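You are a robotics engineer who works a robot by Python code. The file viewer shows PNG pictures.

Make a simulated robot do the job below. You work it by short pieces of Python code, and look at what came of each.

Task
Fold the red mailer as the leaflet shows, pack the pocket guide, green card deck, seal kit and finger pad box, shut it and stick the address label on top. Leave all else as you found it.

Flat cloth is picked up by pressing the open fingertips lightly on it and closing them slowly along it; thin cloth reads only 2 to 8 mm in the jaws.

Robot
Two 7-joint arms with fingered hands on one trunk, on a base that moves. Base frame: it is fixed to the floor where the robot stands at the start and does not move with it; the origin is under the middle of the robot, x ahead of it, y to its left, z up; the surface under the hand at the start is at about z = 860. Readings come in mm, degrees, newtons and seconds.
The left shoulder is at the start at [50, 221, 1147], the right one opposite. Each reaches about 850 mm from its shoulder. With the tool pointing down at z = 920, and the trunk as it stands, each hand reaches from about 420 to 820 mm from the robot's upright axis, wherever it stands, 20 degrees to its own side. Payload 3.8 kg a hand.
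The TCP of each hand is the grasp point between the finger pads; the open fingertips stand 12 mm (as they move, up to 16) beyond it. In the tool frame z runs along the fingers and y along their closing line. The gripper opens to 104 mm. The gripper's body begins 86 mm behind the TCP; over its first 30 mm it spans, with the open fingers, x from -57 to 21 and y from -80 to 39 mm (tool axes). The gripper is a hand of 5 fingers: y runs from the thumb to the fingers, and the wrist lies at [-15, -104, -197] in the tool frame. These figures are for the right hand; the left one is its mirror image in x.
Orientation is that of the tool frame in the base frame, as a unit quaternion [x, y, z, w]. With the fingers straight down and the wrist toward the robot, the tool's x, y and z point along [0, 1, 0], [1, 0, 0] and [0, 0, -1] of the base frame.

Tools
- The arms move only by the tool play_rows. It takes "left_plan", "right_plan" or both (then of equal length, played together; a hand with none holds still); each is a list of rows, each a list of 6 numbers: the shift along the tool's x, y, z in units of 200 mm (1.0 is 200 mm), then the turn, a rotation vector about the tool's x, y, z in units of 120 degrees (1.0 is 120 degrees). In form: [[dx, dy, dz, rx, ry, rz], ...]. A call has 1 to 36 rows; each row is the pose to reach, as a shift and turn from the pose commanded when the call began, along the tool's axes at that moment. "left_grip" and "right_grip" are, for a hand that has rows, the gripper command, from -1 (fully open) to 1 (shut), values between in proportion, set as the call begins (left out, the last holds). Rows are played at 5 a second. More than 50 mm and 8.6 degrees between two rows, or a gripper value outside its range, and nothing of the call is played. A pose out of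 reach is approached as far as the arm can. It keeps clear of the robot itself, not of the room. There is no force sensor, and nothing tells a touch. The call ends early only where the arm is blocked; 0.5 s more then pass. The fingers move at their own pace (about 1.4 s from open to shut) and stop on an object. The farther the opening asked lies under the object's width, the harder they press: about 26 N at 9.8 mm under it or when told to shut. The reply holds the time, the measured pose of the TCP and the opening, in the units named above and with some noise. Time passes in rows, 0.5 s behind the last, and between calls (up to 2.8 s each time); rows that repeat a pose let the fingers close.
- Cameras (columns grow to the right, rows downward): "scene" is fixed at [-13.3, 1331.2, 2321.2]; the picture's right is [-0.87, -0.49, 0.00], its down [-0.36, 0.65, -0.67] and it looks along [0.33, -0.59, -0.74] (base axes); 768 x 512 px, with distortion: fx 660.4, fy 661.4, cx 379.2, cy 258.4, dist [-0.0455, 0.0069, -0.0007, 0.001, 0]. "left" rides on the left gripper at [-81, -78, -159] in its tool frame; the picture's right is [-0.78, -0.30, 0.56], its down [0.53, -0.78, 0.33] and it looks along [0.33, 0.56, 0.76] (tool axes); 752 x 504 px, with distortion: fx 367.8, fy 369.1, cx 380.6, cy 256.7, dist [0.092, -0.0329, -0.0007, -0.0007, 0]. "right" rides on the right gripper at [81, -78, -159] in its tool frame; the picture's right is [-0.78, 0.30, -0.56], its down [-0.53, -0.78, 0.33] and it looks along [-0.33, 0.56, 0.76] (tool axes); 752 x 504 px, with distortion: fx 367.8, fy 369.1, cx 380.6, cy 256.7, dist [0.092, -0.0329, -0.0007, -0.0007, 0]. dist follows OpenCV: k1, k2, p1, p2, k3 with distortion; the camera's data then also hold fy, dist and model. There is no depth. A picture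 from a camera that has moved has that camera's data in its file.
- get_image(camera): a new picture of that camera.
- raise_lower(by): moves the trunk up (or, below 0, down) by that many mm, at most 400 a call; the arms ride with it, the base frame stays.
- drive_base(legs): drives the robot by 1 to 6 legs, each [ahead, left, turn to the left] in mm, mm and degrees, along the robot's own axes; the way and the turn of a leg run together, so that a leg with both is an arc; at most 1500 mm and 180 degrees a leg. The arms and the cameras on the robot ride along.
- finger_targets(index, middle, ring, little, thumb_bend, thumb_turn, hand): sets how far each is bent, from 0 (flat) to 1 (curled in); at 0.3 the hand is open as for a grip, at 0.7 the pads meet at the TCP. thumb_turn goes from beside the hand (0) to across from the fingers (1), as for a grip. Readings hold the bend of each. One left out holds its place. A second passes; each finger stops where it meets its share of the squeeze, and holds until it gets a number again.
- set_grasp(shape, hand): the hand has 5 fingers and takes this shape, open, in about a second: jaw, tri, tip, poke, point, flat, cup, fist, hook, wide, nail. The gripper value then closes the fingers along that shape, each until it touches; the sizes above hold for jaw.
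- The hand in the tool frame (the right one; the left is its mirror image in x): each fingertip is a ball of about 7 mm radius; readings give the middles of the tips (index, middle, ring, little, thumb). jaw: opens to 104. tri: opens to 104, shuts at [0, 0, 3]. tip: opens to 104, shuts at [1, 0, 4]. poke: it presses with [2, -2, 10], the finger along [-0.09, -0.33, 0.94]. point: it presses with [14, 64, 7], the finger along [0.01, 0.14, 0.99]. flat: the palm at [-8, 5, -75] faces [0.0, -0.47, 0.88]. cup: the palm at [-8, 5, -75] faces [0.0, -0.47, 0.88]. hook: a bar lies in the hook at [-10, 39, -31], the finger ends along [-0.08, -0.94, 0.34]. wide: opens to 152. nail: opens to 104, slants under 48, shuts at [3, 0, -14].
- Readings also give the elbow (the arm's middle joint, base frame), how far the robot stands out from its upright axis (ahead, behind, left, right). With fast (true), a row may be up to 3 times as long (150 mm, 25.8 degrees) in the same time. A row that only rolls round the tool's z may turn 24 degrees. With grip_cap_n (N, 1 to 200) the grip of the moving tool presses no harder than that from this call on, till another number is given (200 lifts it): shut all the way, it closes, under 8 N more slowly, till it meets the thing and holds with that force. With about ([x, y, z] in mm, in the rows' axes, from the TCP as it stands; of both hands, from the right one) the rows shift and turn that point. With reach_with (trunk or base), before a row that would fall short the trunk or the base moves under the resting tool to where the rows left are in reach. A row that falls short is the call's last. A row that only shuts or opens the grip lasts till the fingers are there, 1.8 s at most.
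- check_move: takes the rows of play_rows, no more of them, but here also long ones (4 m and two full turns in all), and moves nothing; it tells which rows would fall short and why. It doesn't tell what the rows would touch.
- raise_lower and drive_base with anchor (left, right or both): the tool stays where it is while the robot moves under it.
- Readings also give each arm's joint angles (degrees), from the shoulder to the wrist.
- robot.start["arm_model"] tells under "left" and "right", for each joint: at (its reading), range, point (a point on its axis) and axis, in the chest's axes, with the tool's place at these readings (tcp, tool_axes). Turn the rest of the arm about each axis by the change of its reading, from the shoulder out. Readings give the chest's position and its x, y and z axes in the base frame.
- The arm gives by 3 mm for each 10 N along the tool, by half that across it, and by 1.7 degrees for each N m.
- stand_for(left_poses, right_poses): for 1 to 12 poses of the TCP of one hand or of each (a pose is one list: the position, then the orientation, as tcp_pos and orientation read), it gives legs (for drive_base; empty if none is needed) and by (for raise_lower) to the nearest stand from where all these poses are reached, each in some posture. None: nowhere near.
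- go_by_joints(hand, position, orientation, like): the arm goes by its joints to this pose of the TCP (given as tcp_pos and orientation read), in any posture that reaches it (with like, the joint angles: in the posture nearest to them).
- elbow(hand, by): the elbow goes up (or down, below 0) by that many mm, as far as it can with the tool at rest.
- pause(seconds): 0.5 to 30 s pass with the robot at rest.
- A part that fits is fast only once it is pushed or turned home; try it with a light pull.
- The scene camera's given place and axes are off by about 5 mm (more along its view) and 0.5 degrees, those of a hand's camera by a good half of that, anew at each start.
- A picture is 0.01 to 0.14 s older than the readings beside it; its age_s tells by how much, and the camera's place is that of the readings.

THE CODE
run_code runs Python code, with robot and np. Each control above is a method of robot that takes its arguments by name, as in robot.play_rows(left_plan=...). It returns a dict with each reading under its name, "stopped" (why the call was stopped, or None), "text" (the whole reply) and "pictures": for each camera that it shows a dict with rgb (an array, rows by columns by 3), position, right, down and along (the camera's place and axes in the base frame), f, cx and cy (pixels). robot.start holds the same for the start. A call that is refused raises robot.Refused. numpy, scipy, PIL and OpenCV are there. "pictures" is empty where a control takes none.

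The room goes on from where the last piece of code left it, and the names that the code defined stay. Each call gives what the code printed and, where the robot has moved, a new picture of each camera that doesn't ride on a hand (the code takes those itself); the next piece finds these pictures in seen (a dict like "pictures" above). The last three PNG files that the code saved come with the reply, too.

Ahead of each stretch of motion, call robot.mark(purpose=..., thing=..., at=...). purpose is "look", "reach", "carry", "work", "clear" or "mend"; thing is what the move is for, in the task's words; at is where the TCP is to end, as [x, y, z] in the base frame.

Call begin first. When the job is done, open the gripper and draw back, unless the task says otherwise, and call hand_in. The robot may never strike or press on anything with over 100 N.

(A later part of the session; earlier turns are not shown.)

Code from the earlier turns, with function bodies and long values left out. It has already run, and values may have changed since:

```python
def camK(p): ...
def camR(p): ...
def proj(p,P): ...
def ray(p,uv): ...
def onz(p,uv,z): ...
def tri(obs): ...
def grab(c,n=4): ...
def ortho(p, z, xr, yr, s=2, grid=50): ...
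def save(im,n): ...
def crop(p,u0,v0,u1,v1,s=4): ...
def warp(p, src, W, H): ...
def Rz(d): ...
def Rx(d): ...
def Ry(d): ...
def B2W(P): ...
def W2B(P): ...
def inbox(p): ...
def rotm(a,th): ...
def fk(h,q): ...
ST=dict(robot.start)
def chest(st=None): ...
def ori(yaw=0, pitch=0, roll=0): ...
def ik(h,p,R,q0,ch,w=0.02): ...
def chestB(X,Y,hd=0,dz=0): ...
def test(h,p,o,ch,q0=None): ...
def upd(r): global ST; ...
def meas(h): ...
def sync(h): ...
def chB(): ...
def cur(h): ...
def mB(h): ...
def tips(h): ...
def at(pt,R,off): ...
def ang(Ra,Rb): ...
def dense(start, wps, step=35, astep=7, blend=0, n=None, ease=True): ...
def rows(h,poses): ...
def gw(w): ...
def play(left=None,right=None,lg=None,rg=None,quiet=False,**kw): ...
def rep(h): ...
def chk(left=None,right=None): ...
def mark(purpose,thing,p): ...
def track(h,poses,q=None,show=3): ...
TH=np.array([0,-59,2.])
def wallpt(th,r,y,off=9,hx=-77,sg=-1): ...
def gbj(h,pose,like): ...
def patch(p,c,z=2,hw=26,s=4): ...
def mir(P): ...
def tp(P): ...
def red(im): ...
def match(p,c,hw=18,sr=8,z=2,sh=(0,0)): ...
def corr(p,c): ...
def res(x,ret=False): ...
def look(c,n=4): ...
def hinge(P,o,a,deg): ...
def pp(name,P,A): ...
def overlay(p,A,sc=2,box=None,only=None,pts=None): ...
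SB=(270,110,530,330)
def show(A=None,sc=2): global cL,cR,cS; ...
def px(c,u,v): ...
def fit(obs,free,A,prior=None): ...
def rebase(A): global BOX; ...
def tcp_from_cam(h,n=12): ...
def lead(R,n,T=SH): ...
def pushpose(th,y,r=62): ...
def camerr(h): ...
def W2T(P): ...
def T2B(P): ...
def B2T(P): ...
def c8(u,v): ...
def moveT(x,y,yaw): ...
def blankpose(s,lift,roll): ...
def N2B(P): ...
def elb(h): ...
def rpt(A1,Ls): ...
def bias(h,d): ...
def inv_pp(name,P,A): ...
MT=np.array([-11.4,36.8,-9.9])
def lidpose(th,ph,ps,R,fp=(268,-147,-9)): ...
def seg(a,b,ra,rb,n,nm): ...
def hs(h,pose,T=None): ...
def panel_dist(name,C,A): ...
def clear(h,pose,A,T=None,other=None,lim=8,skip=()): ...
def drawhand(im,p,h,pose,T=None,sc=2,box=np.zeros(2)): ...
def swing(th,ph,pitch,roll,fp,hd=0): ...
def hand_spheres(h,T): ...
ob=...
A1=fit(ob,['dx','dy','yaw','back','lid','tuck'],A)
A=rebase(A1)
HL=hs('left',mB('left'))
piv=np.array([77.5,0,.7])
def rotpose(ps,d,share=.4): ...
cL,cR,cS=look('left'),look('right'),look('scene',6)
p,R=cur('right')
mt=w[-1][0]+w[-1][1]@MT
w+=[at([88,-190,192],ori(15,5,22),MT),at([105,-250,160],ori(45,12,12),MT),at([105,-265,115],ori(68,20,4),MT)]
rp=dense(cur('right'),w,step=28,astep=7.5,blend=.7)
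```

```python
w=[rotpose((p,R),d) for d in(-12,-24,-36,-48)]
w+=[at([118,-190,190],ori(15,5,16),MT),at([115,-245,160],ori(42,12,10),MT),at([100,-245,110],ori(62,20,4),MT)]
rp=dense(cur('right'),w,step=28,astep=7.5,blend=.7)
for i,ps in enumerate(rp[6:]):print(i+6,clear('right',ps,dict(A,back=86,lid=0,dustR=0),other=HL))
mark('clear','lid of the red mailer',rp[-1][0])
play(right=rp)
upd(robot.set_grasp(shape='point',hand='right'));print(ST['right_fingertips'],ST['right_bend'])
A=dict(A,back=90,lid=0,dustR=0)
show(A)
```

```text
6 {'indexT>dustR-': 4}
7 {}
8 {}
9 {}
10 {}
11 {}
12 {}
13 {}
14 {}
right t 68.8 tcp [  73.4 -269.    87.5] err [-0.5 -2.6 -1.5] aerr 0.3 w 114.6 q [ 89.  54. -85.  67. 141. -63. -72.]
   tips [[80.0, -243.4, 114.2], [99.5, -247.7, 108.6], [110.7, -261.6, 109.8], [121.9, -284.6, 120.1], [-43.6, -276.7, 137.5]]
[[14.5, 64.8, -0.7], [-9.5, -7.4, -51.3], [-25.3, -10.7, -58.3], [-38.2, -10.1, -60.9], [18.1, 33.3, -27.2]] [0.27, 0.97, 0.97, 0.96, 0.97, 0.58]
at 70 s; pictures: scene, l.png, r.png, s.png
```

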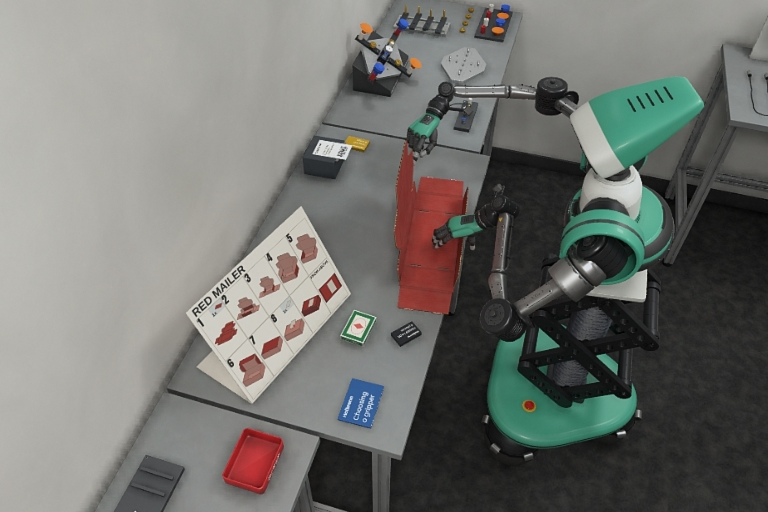

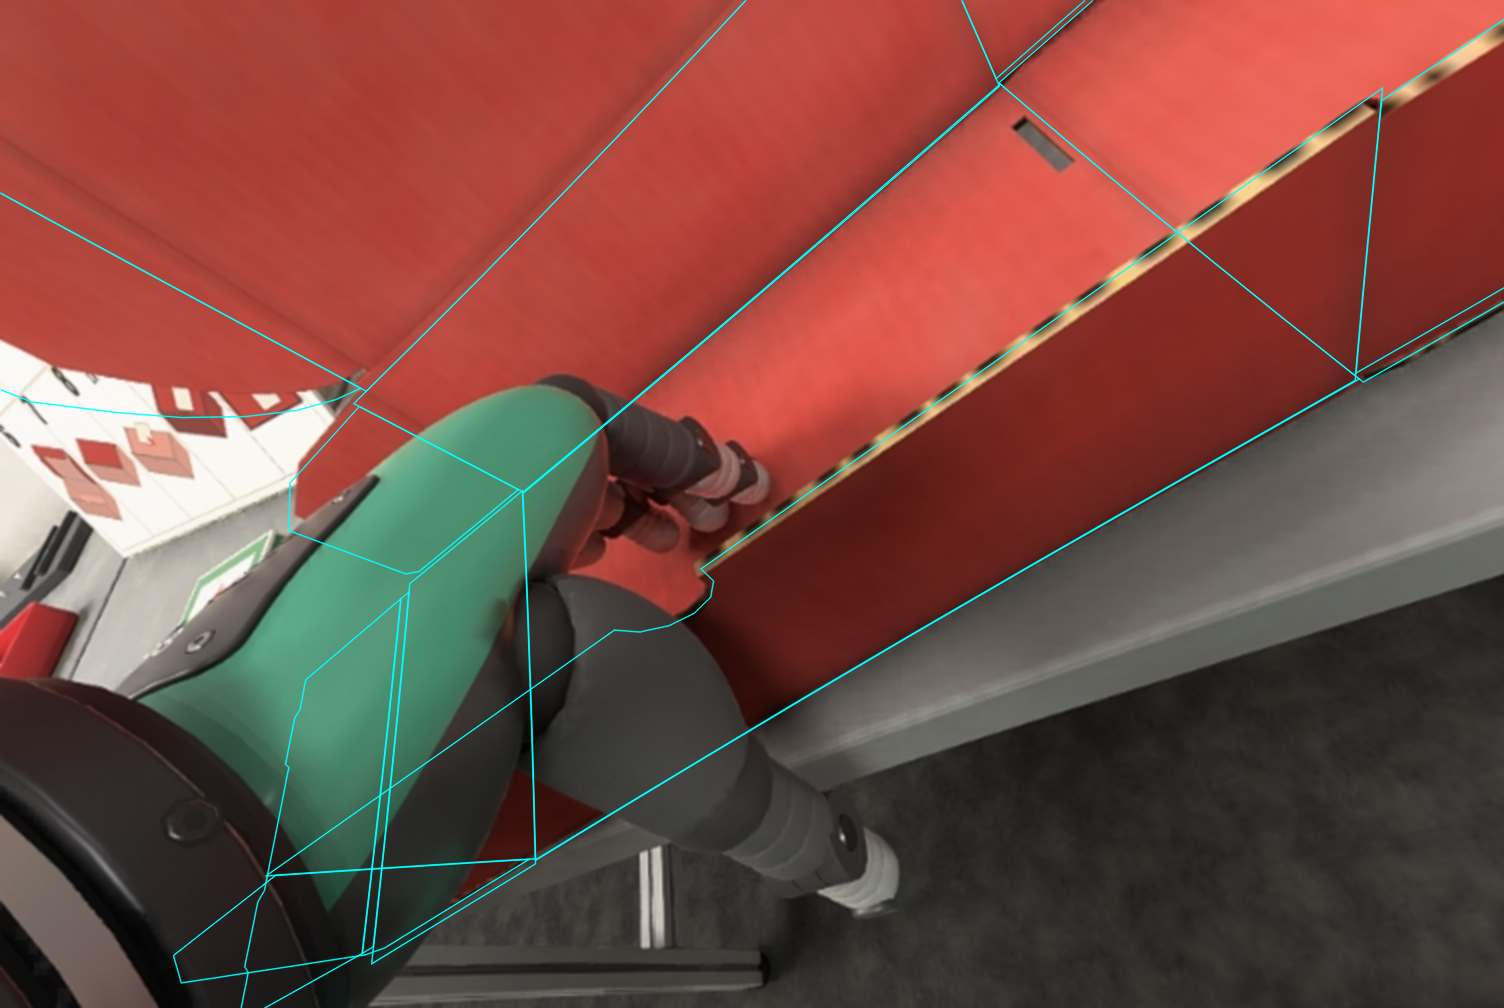

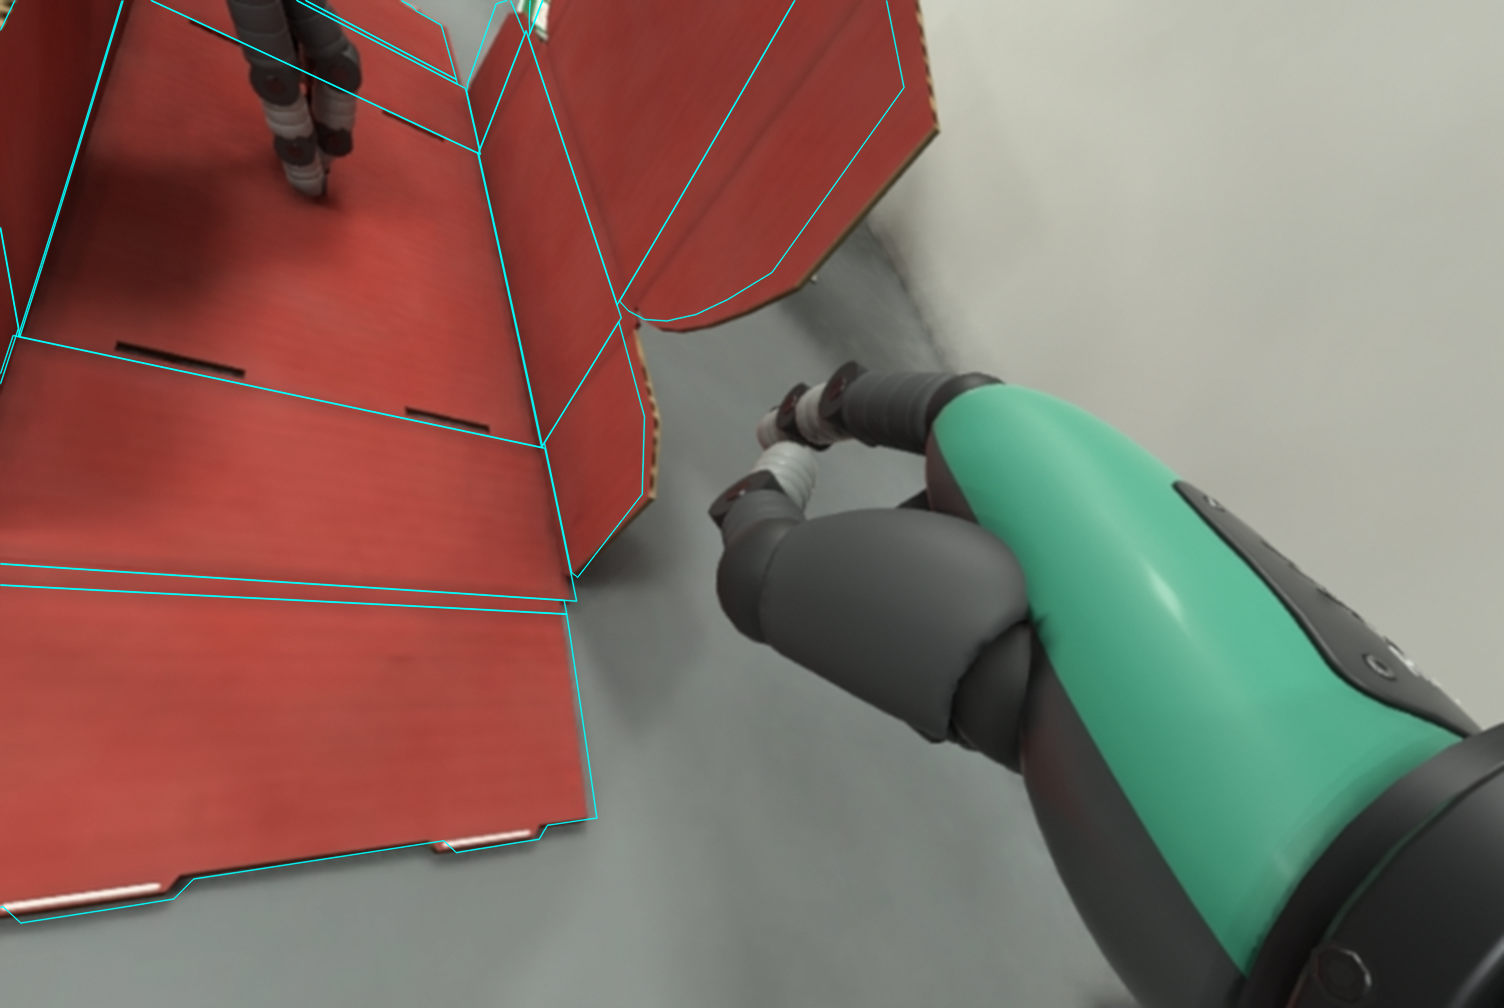

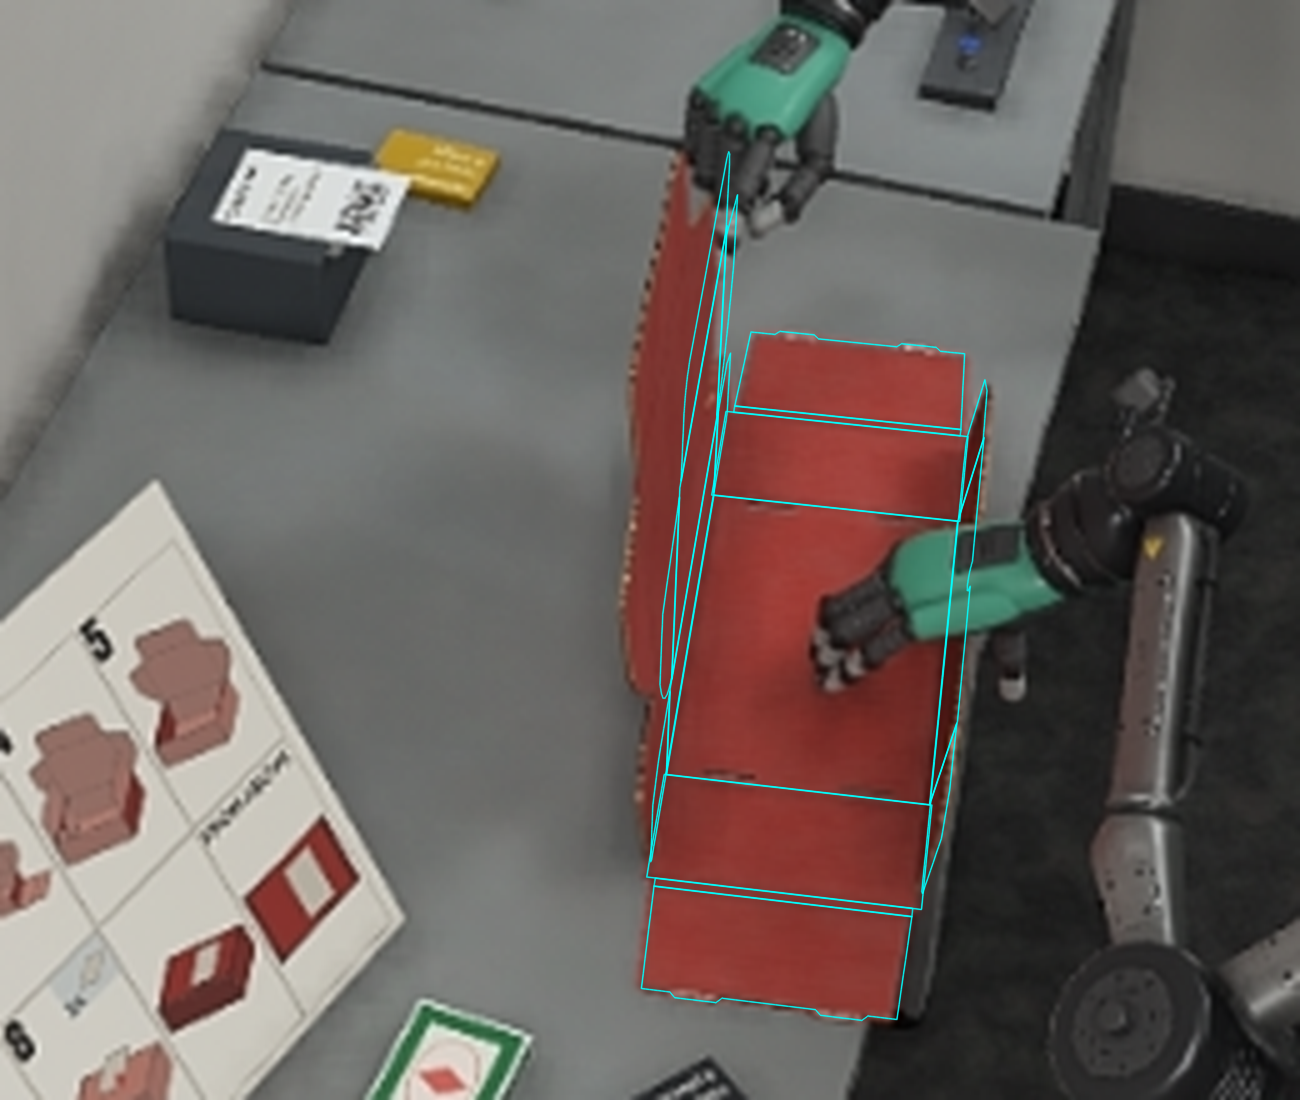

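```python
ob=[('l','base',(40.5,-115),(1043,143)),('r','base',(40.5,-115),(447,419)),('r','base',(-40.5,-115),(180,359)),('r','innerR',(71,-276.5),(586,815)),('r','earBR',(134,-190.5),(653,497)),('r','earBR',(147,-166),(657,420)),('r','dustR',(273,-176.5),(936,130)),('r','dustR',(218,-176.5),(803,284)),('r','lid',(152.5,-110.5),(637,312)),('s','innerL',(71,276.5),(640,987)),('s','innerL',(-71,276.5),(895,1020)),('l','lid',(153,110.5),(364,372)),('s','tuck',[(372,-85),(372,85)],(660,260)),('l','front',(-152,-118),(1365,100))]
A1=fit(ob,['dx','dy','yaw','back','lid','dustR','front'],A)
A=rebase(A1)
HL=hs('left',mB('left'))
PT=np.array(ST['right_fingertips'][0])
def earpt(nm,al,A,r=54,z=28,tilt=0,off=8.5):
    g=1 if nm[-1]=='L' else -1; sx=1 if nm[3]=='B' else -1;wall='back' if sx>0 else 'front'
    B=dict(A,**{nm:al});B[wall]=A[wall]+tilt
    return pp(nm,np.array([sx*(77.5+z),g*(118+r),-off+.5]),B),B
q=np.array(ST['right_joint angles'])
EW=[]
for al,hd,pt in[(-14,68,25),(0,68,25),(20,70,27),(40,70,29),(60,70,30),(80,70,32),(100,70,33),(118,70,34)]:
    P,B=earpt('earBR',al,A,z=26,tilt=min(max(al,0)/30,1)*3);ps=at(P,ori(hd,pt),PT);EW.append(ps)
    if al<0:B=A
    q,e=ik('right',*ps,q,chB());print(al,P.round(),'e%.1f'%e,q.round(),clear('right',ps,B,other=HL))
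```

```text
{'dx': -0.9, 'dy': 1.3, 'yaw': -0.5, 'back': 82.2, 'lid': 3.4, 'dustR': -0.0, 'front': 84.1} res [ 0.4  0.9 -0.2  0.1 -0.   0.1  0.2  0.8  0.3 -0.8  1.6  0.4  2.9 -3.3 -0.9  2.1 -0.7 -1.  -0.4  0.3 -0.3  0.3  0.6  0.5 -0.1 -0.1  0.1]
BOX {'o': array([522.82,  56.3 , 860.  ]), 'a': np.float64(20.609707309771625)}
-14 [ 102. -168.   24.] e0.0 [ 77.  44. -81.  55. 146. -61. -90.] {'indexP>earBR-': 1, 'indexM>earBR-': 5, 'thumbT>earBR-': 4}
0 [  90. -172.   25.] e0.0 [ 76.  47. -81.  60. 146. -60. -90.] {'indexP>earBR+': -5, 'indexM>earBR-': -8, 'indexT>earBR-': -3}
20 [  70. -172.   28.] e0.0 [ 74.  50. -80.  63. 148. -61. -92.] {'indexP>earBR-': 1, 'indexM>earBR-': -1, 'indexT>earBR-': -1}
40 [  52. -165.   29.] e0.0 [ 72.  54. -79.  69. 150. -58. -93.] {'indexM>earBR-': 3, 'indexT>earBR-': 0}
60 [  37. -153.   30.] e0.0 [ 70.  56. -79.  75. 151. -55. -93.] {'indexM>earBR-': 7, 'indexT>earBR-': -1}
80 [  28. -136.   31.] e0.0 [ 68.  57. -78.  79. 152. -52. -94.] {'indexT>earBR-': 0}
100 [  25. -117.   31.] e0.0 [ 67.  57. -78.  82. 153. -50. -94.] {'indexT>earBR-': -1}
118 [  28. -100.   31.] e0.0 [ 67.  55. -78.  82. 153. -48. -95.] {'indexT>earBR-': -1}
at 70 s; pictures: none, as the robot has not moved
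```

```python
P,B=earpt('earBR',-22,A,r=58,z=26)
w=[at([112,-205,62],ori(68,24),PT),at(P,ori(72,25),PT)]
rp=dense(cur('right'),w,step=20,blend=.5)
for ps in rp:print(clear('right',ps,A),end='')
w=[]
for al in range(-10,121,10):
    P,B=earpt('earBR',al,A,r=57,z=26,tilt=min(max(al,0)/30,1)*3);w.append(at(P,ori(72,25+max(al,0)*.07),PT))
rp+=dense(rp[-1],w,step=13)
rp+=[rp[-1]]
w2=[at([22,-135,32],ori(70,32),PT),at([5,-195,34],ori(62,30),PT)]
rp+=dense(rp[-1],w2,step=24)
chk(right=rp[:36]);print(len(rp))
mark('work','right back ear of the red mailer',w[-1][0])
play(right=rp)
A=dict(A,earBR=84)
show(A)
```

```text
{}{}{}{}{}{}{}every row is in reach
right fingertips at the last pose, as now bent (base frame): [[595.0, -126.0, 894.0], [607.0, -217.0, 902.0], [622.0, -223.0, 906.0], [635.0, -226.0, 909.0], [586.0, -165.0, 901.0]]
27
right t 76.3 tcp [  -9.4 -252.     1.7] err [-1.  -1.   0.7] aerr 0.3 w 0.1 q [ 53.  69. -61.  90. 147. -49. -89.]
   tips [[3.7, -197.3, 34.1], [-18.5, -287.0, 47.6], [-6.1, -299.0, 51.7], [3.5, -307.4, 54.4], [-19.1, -231.4, 40.6]]
at 76 s; pictures: scene, l.png, r.png, s.png
```

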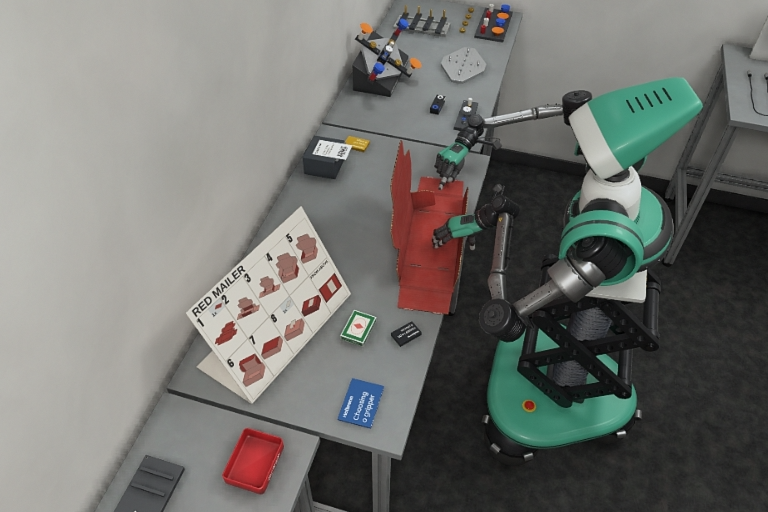

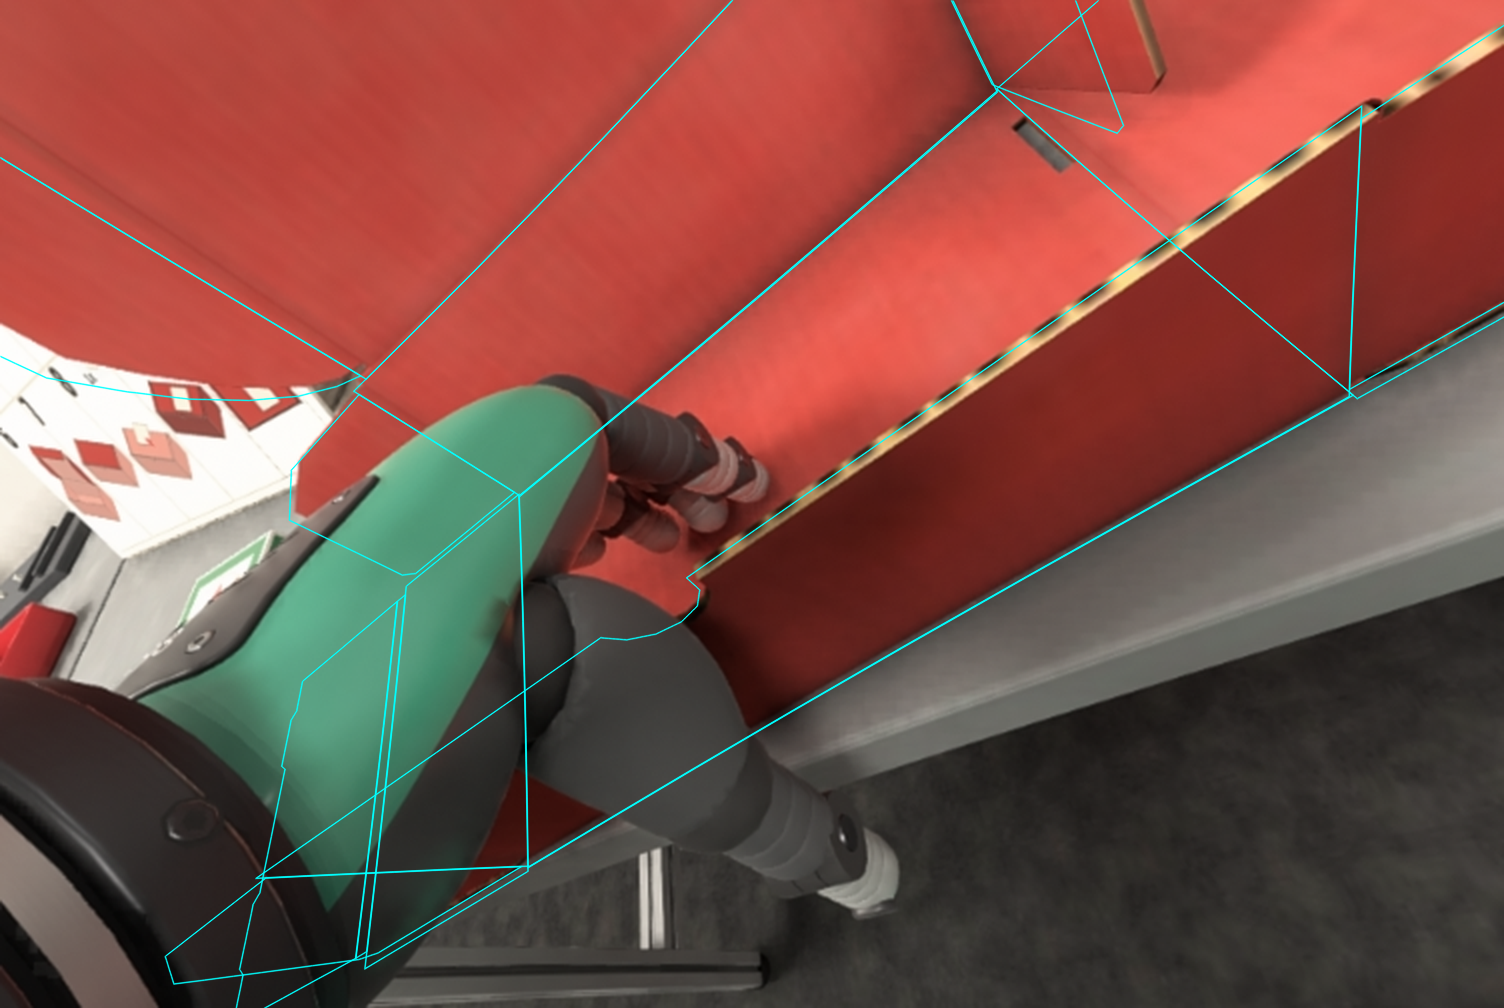

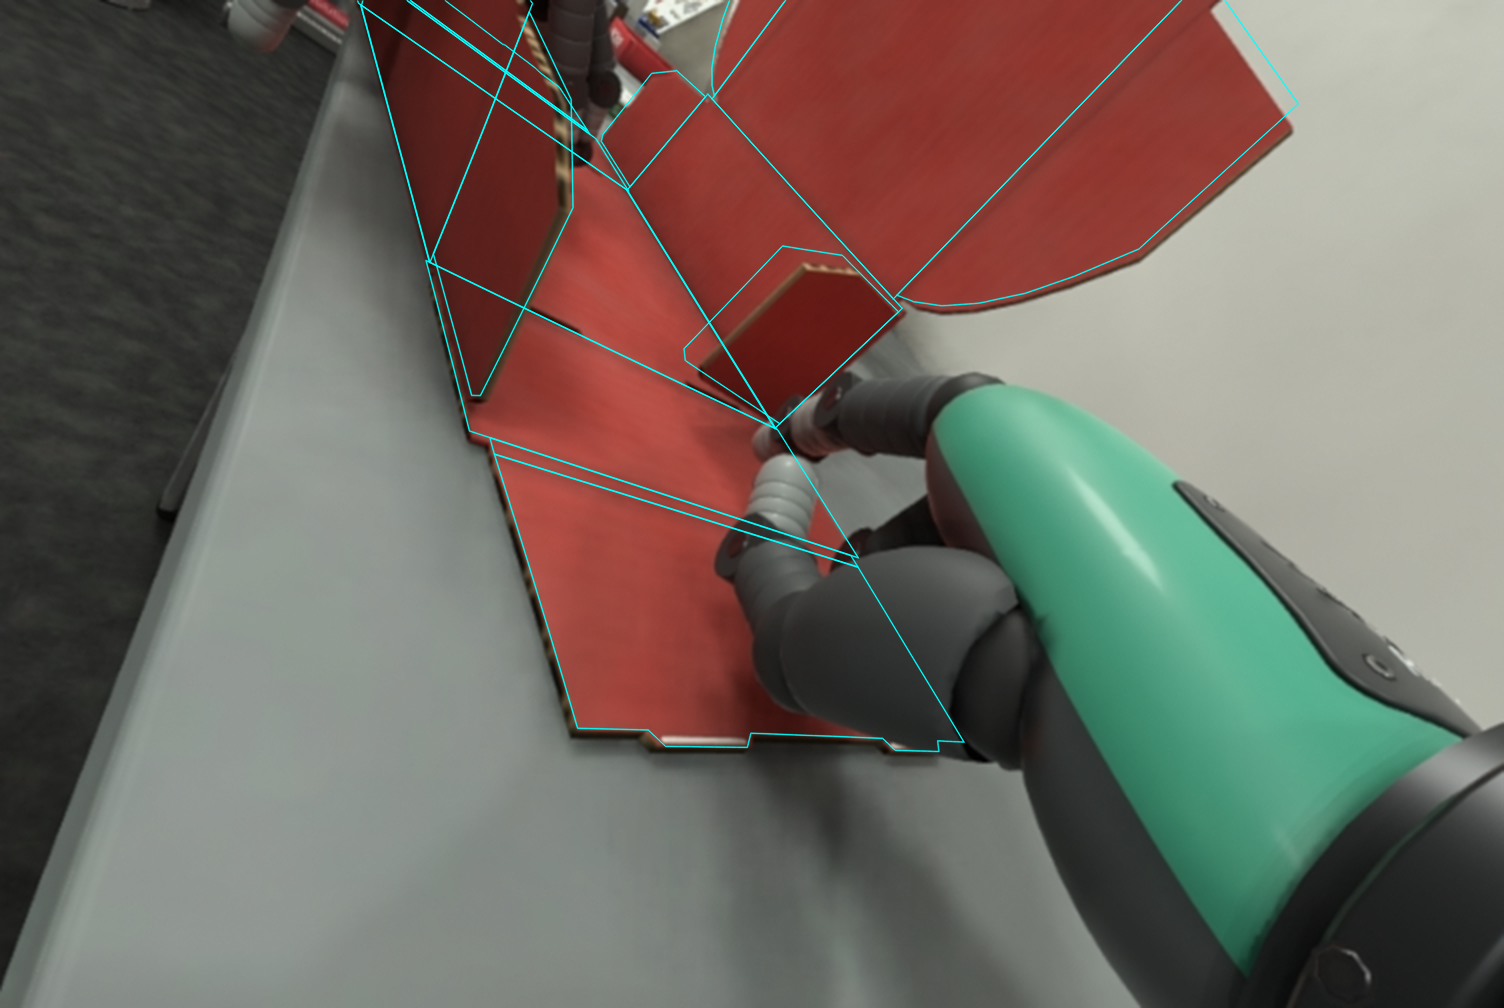

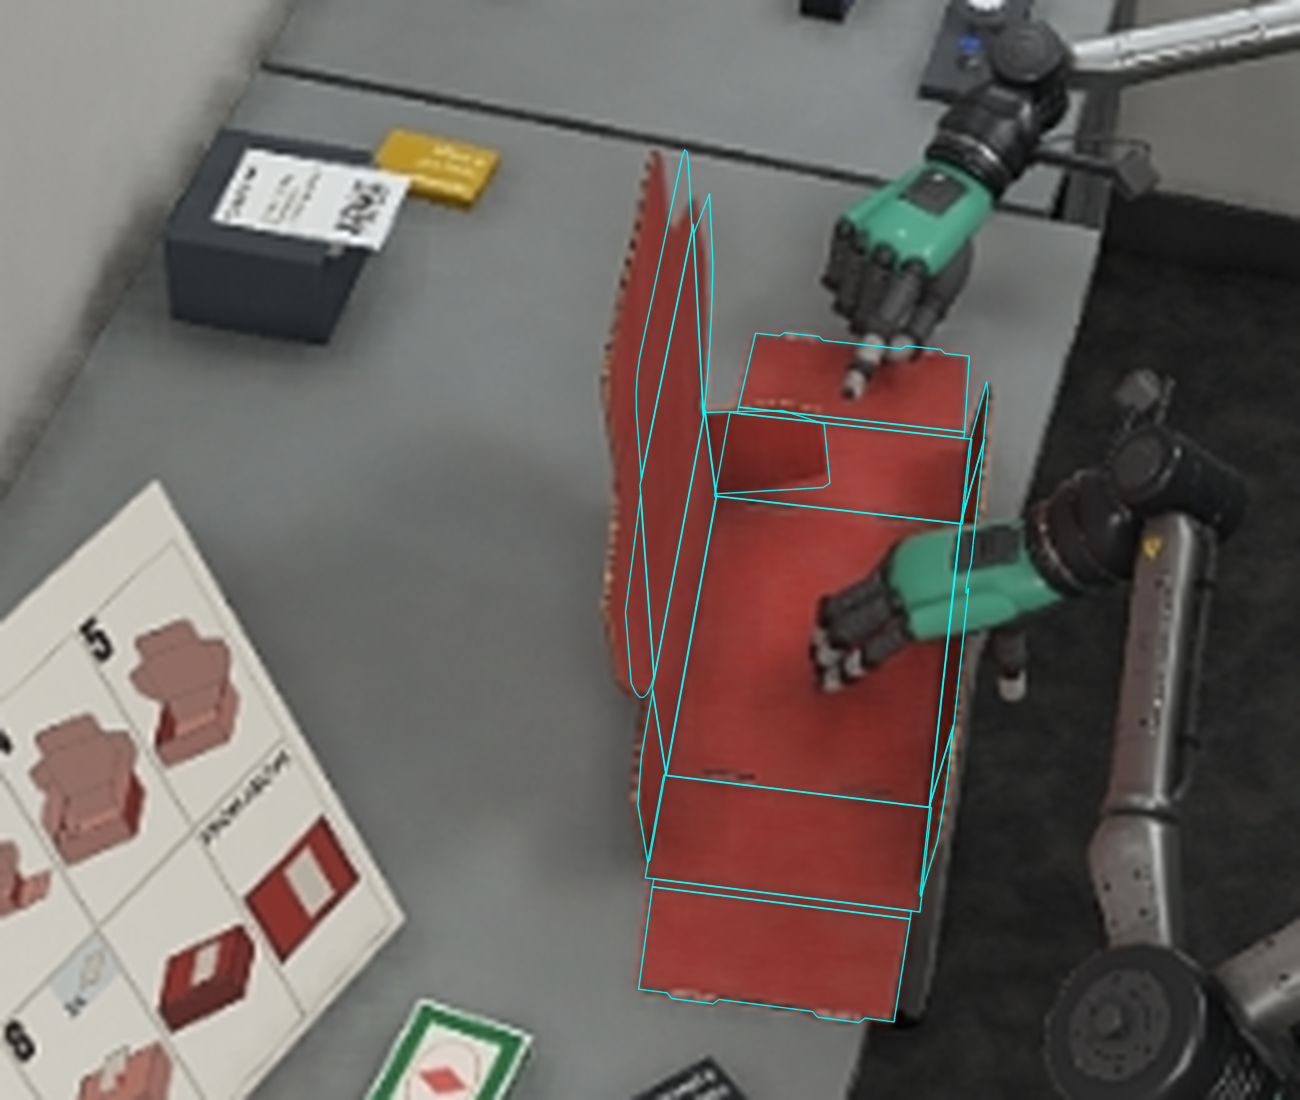

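```python
ob=[('l','base',(40.5,-115),(1043,145)),('r','innerR',(-71,-276.5),(573,731)),('r','sideR',(-78.5,-197),(470,437)),('r','earBR',(134,-190.5),(803,265)),('r','earBR',(84,-190.5),(694,368)),('l','earBR',(84,-190.5),(1160,72)),('l','earBR',(80.5,-186),(1152,91)),('r','dustR',(273,-176.5),(1290,129)),('r','dustR',(218,-176.5),(1138,259)),('r','back',(151.5,-118),(903,313)),('s','innerL',(71,276.5),(640,987)),('s','innerL',(-71,276.5),(895,1020)),('l','lid',(153,110.5),(366,366)),('s','tuck',[(372,-85),(372,85)],(628,260)),('l','front',(-152,-118),(1368,100)),('r','earFR',(-134,-190.5),(566,208))]
A1=fit(ob,['dx','dy','yaw','back','lid','dustR','front','earBR','earFR'],A)
print(ST['right_fingertips'])
```

```text
{'dx': 0.1, 'dy': -0.8, 'yaw': -0.1, 'back': 80.5, 'lid': 0.8, 'dustR': 1.2, 'front': 84.2, 'earBR': 75.5, 'earFR': -1.1} res [ 0.4  0.1  2.   0.2 -0.5 -2.3  1.4 -0.7  3.8 -1.5  1.2  3.3  0.4 -0.2  6.2 -0.9  3.   0.3  1.  -0.6 -0.5  0.1 -0.4  0.  -0.7  2.5 -0.6 -0.1  0.3  0.5 -1.2]
[[14.1, 63.4, -0.5], [-8.4, -7.2, -57.4], [-25.0, -9.2, -63.3], [-37.4, -10.4, -67.1], [18.2, 31.4, -26.7]]
at 76 s; pictures: none, as the robot has not moved
```

```python
A=rebase(A1);A['earFR']=0;A['dustR']=0
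HL=hs('left',mB('left'));PT=np.array(ST['right_fingertips'][0])
P,B=earpt('earFR',-14,A,r=57,z=26)
w=[at([-50,-222,36],ori(52,28),PT),at([-102,-212,32],ori(44,27),PT),at(P,ori(42,27),PT)]
rp=dense(cur('right'),w,step=24,blend=.6)
for ps in rp:print(clear('right',ps,A,other=HL),end='')
w=[];print()
for al in range(-5,126,10):
    P,B=earpt('earFR',al,A,r=57,z=26,tilt=min(max(al,0)/30,1)*3);w.append(at(P,ori(42+max(al,0)*.17,27+max(al,0)*.05),PT))
    print(al,P.round(),clear('right',w[-1],B,other=HL))
rp+=dense(rp[-1],w,step=13)
track('right',rp)
```

```text
BOX {'o': array([523.18,  55.57, 860.  ]), 'a': np.float64(20.548076361092395)}
{}{}{}{}{}{}{}{}{}
-5 [ -94. -174.   25.] {'indexP>earFR-': 7, 'indexM>earFR-': 2, 'indexT>earFR-': 0}
5 [ -84. -176.   26.] {'indexM>earFR-': 3, 'indexT>earFR-': -1}
15 [ -73. -175.   27.] {'indexM>earFR-': 5, 'indexT>earFR-': 0}
25 [ -63. -173.   28.] {'indexM>earFR-': 6, 'indexT>earFR-': -1}
35 [ -53. -170.   28.] {'indexM>earFR-': 7, 'indexT>earFR-': -1}
45 [ -45. -164.   28.] {'indexT>earFR-': 0}
55 [ -37. -158.   29.] {'indexT>earFR-': -1}
65 [ -31. -150.   29.] {'indexT>earFR-': 0}
75 [ -26. -141.   29.] {'indexT>earFR-': 0}
85 [ -23. -132.   29.] {'indexT>earFR-': -1}
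95 [ -21. -122.   29.] {'indexT>earFR-': 0}
105 [ -22. -112.   29.] {'indexT>earFR-': 0}
115 [ -24. -102.   29.] {'indexM>earFR-': 8, 'indexT>earFR-': -1}
125 [-27. -92.  29.] {'indexM>earFR-': 7, 'indexT>earFR-': -1}
0 [ -18. -254.    2.] e0.0 [ 52.  72. -61.  92. 148. -47. -89.] el [-413. -459.  212.]
3 [ -79. -272.    5.] e0.0 [ 44.  89. -63. 110. 161. -33. -97.] el [-477. -473.  271.]
6 [-133. -251.    1.] e0.0 [  80.  101. -104.  126.  162.  -20.  -99.] el [-532. -466.  288.]
9 [-129. -221.   -4.] e0.0 [  80.   98. -106.  129.  161.  -12.  -98.] el [-519. -469.  283.]
12 [ -92. -223.   -3.] e0.4 [  90.   90. -113.  121.  162.  -18.  -97.] el [-483. -473.  272.]
15 [ -58. -208.   -3.] e0.0 [ 70.  82. -90. 112. 161. -24. -96.] el [-443. -471.  254.]
18 [ -38. -177.   -4.] e0.0 [ 71.  74. -90. 107. 161. -28. -97.] el [-408. -463.  239.]
21 [ -38. -146.   -6.] e0.0 [ 71.  70. -89. 105. 161. -31. -99.] el [-388. -456.  228.]
at 76 s; pictures: none, as the robot has not moved
```

```python
rp+=[rp[-1]]*4
rp+=dense(rp[-1],[at([-24,-135,30],ori(62,32),PT),at([-25,-200,50],ori(60,36),PT),at([-30,-225,100],ori(58,44),PT)],step=26,blend=.6)
print(len(rp));chk(right=rp[:36])
mark('work','right front ear of the red mailer',w[-1][0])
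play(right=rp);print(elb('right'))
A=dict(A,earFR=80)
show(A)
```

```text
33
every row is in reach
right fingertips at the last pose, as now bent (base frame): [[573.0, -167.0, 959.0], [578.0, -260.0, 952.0], [592.0, -268.0, 955.0], [603.0, -274.0, 957.0], [561.0, -207.0, 956.0]]
right t 83.5 tcp [ -42.2 -270.4   56.6] err [-0.1  0.5  1. ] aerr 0.4 w 0.1 q [  22.   77.  -31.   97.  165.  -51. -101.]
   tips [[-30.5, -224.6, 101.2], [-58.9, -313.2, 92.7], [-47.7, -326.7, 95.6], [-39.0, -336.2, 97.5], [-55.7, -257.5, 97.6]]
[-457. -466.  211.]
at 84 s; pictures: scene, l.png, r.png, s.png
```

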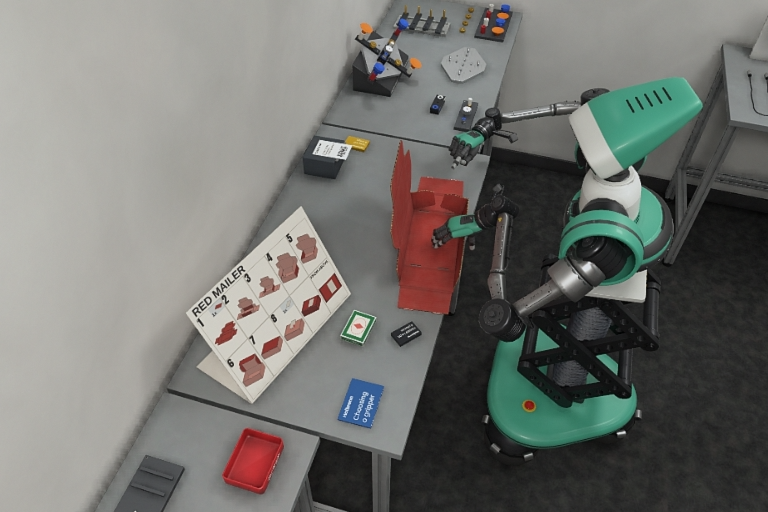

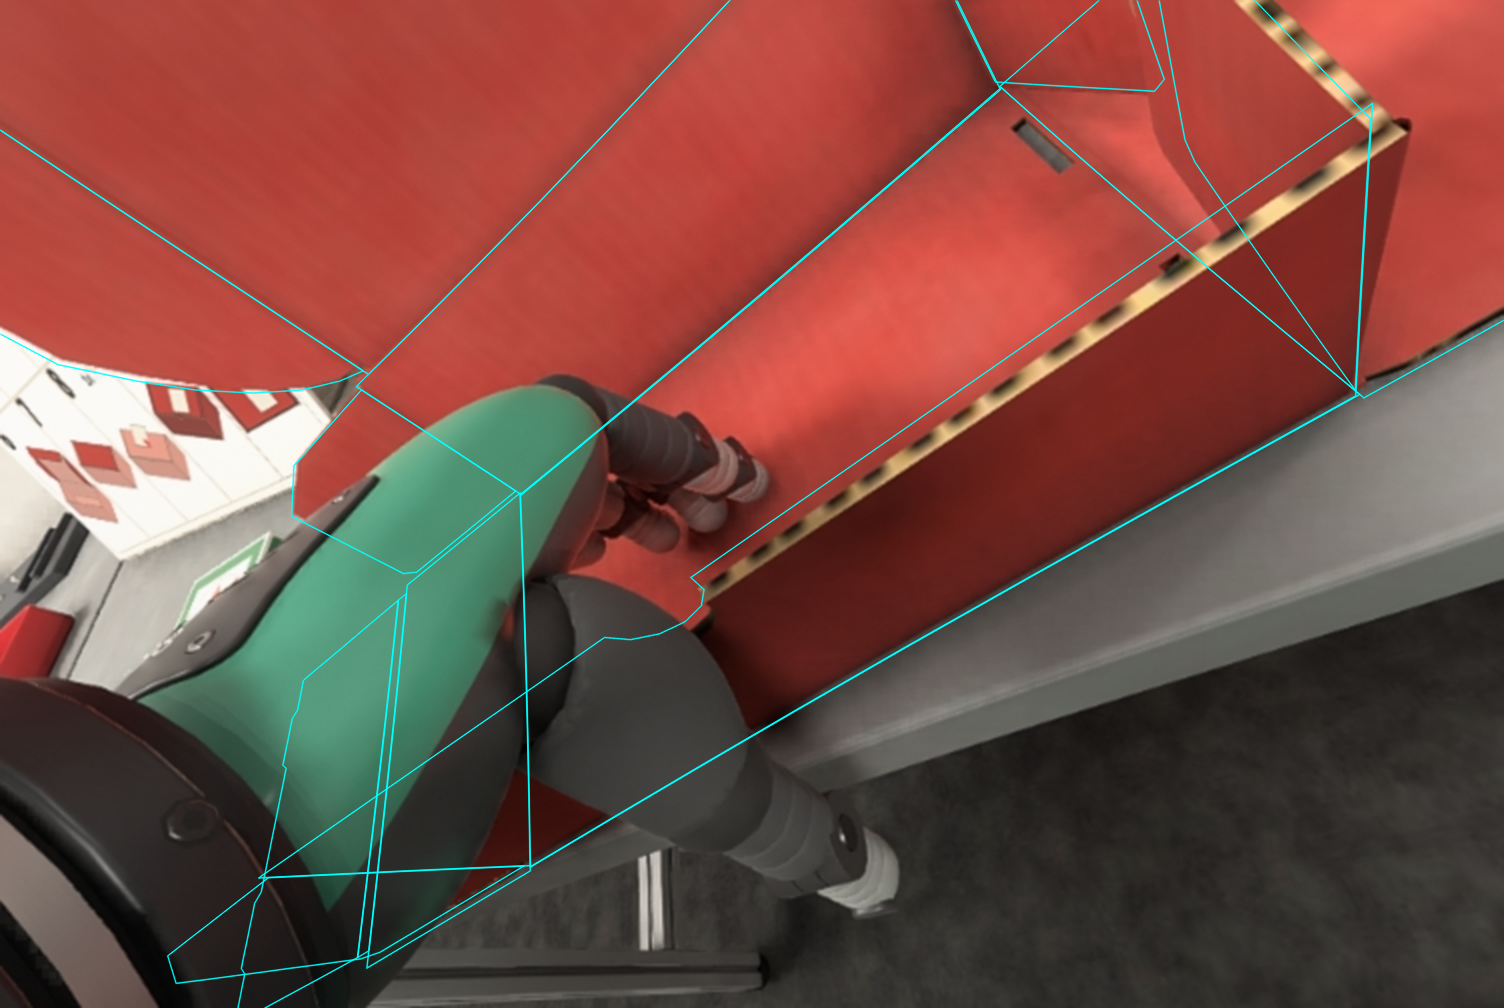

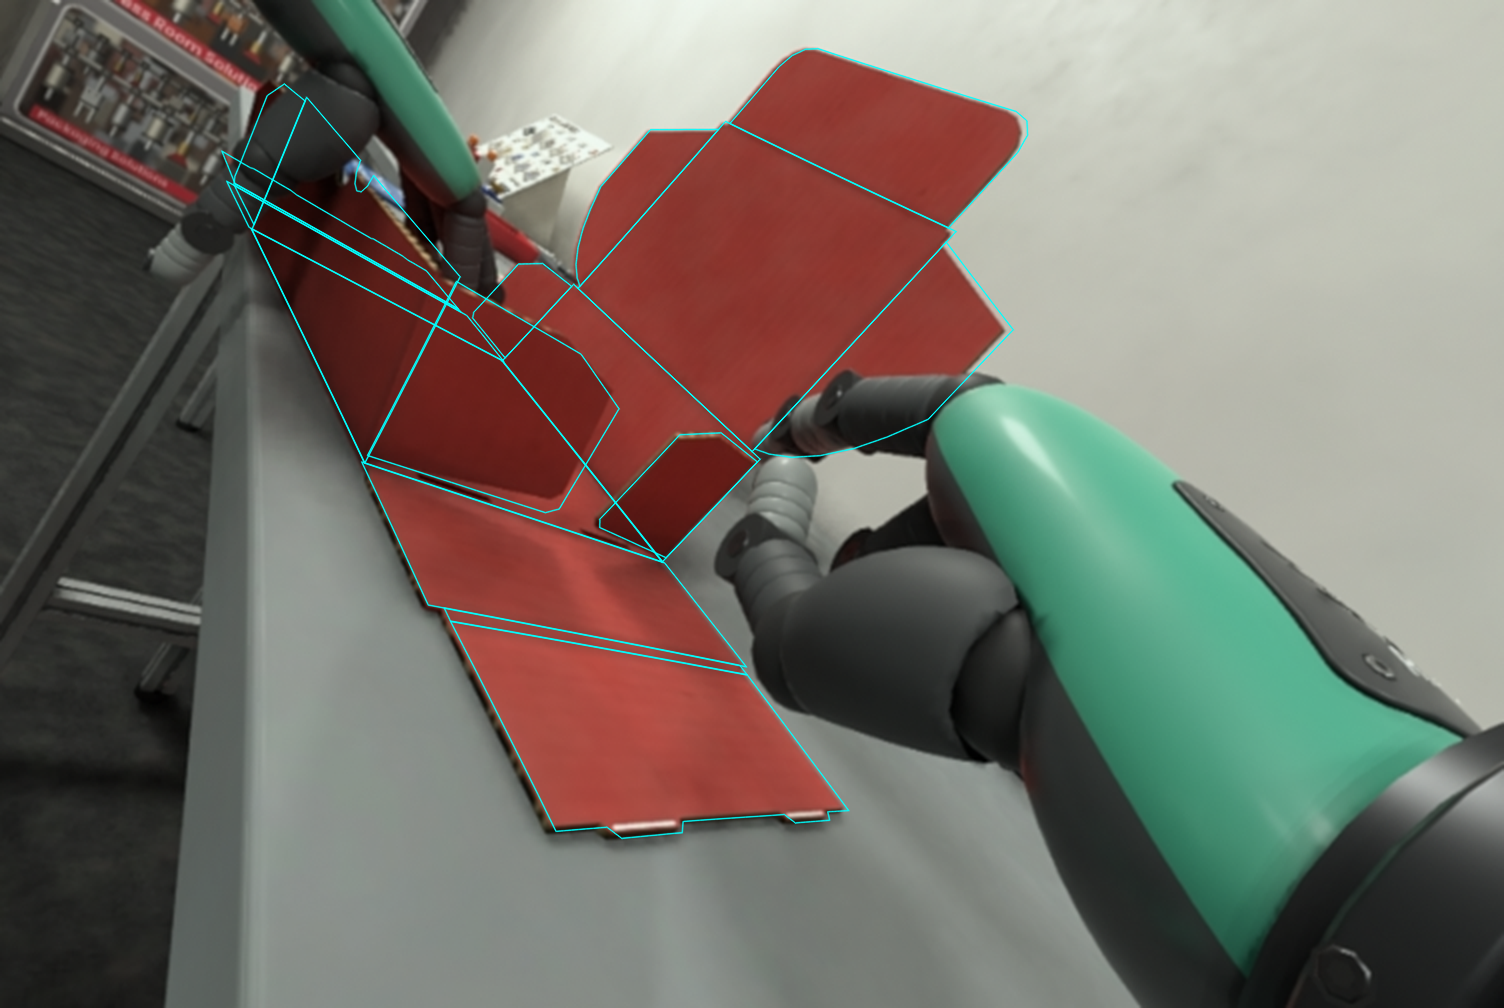

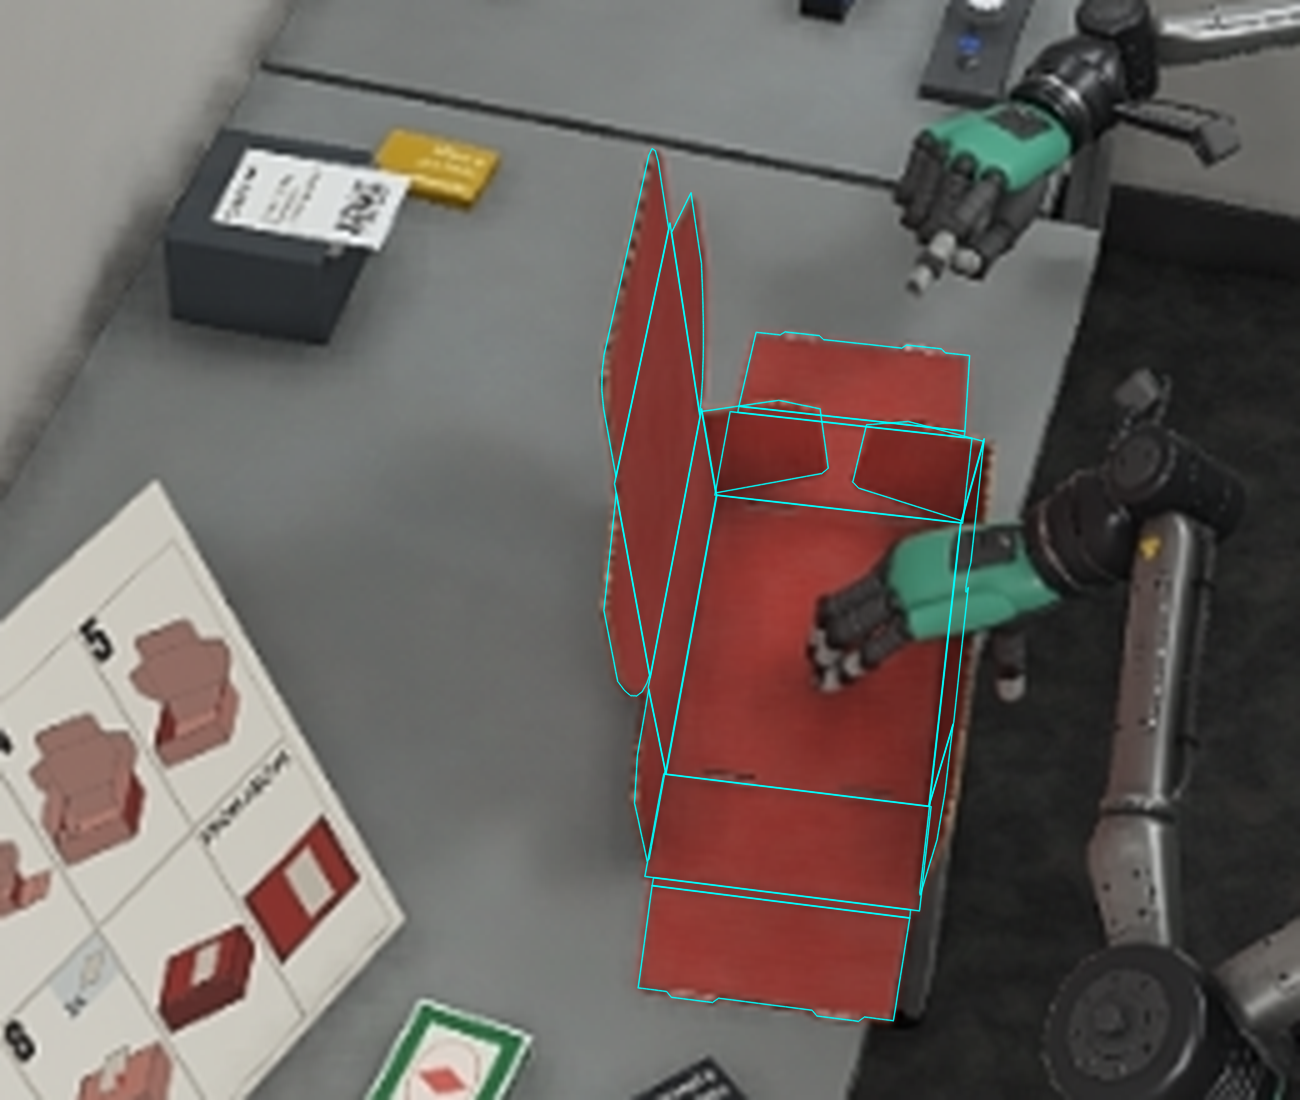

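```python
A=dict(A,earFR=84,front=82)
upd(robot.set_grasp(shape='jaw',hand='right'));JAW=np.array(ST['right_fingertips']);print(JAW.tolist())
mark('reach','front wall of the red mailer',[-81,17,24])
lp=dense(cur('left'),[(np.array([-72,16,20.]),ori(0,5)),(np.array([-81,17,24.]),ori(0,5))],n=3)
Rt=ori(65,55)
rp=dense(cur('right'),[at([-62,-305,32],Rt,TH)],step=12,n=8)
for ps in rp:print(clear('right',ps,A),end='')
chk(left=lp+[lp[-1]]*5,right=rp)
play(left=lp+[lp[-1]]*5,right=rp,lg=1)
mark('work','red mailer',[-70,17,64])
play(left=dense(cur('left'),[(np.array([-78,17,44.]),ori(0,5)),(np.array([-70,17,65.]),ori(0,4))],step=12))
At=dict(A,ty=15,dz=20,dx=2.6)
show(At)
```

```text
[[6.6, 59.3, 3.7], [-10.2, 55.1, 3.9], [-28.2, 51.6, 1.0], [-43.8, 48.3, -14.0], [0.5, -54.1, 2.4]]
{}{}{}{}{}{}{}{}every row is in reach
left fingertips at the last pose, as now bent (base frame): [[495.0, 55.0, 886.0], [489.0, 71.0, 886.0], [484.0, 87.0, 890.0], [476.0, 100.0, 907.0], [390.0, 22.0, 877.0]]
right fingertips at the last pose, as now bent (base frame): [[570.0, -185.0, 987.0], [587.0, -186.0, 986.0], [603.0, -192.0, 984.0], [618.0, -208.0, 995.0], [570.0, -252.0, 893.0]]
left t 87.4 tcp [-80.6  15.1  24.6] err [ 0.4 -1.9  0.6] aerr 0.3 w 19.7 q [  50.   26.  -66.  130.   10. -110.   76.]
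   tips [[-67.0, 9.1, 22.4], [-64.9, 26.3, 22.0], [-66.6, 42.2, 26.2], [-38.2, 57.2, 41.0], [-100.5, 15.4, 19.6]]
right t 87.4 tcp [ -49.2 -276.5   80.6] err [-0.8 -0.7 -0.9] aerr 0.2 w 103.9 q [ 16.  63. -14.  88. 158. -68. -97.]
   tips [[-39.3, -241.4, 126.3], [-23.6, -247.9, 126.1], [-9.1, -255.9, 128.8], [-3.0, -279.6, 138.3], [-63.3, -305.1, 31.7]]
left t 88.9 tcp [-69.4  15.9  66.5] err [ 0.6 -1.1  1.5] aerr 0.3 w 1.3 q [  54.   24.  -60.  130.   15. -115.   72.]
   tips [[-65.3, 3.0, 63.4], [-66.2, 27.0, 63.1], [-67.6, 43.1, 67.1], [-29.4, 58.8, 81.6], [-77.5, 11.8, 64.2]]
at 89 s; pictures: scene, l.png, r.png, s.png
```

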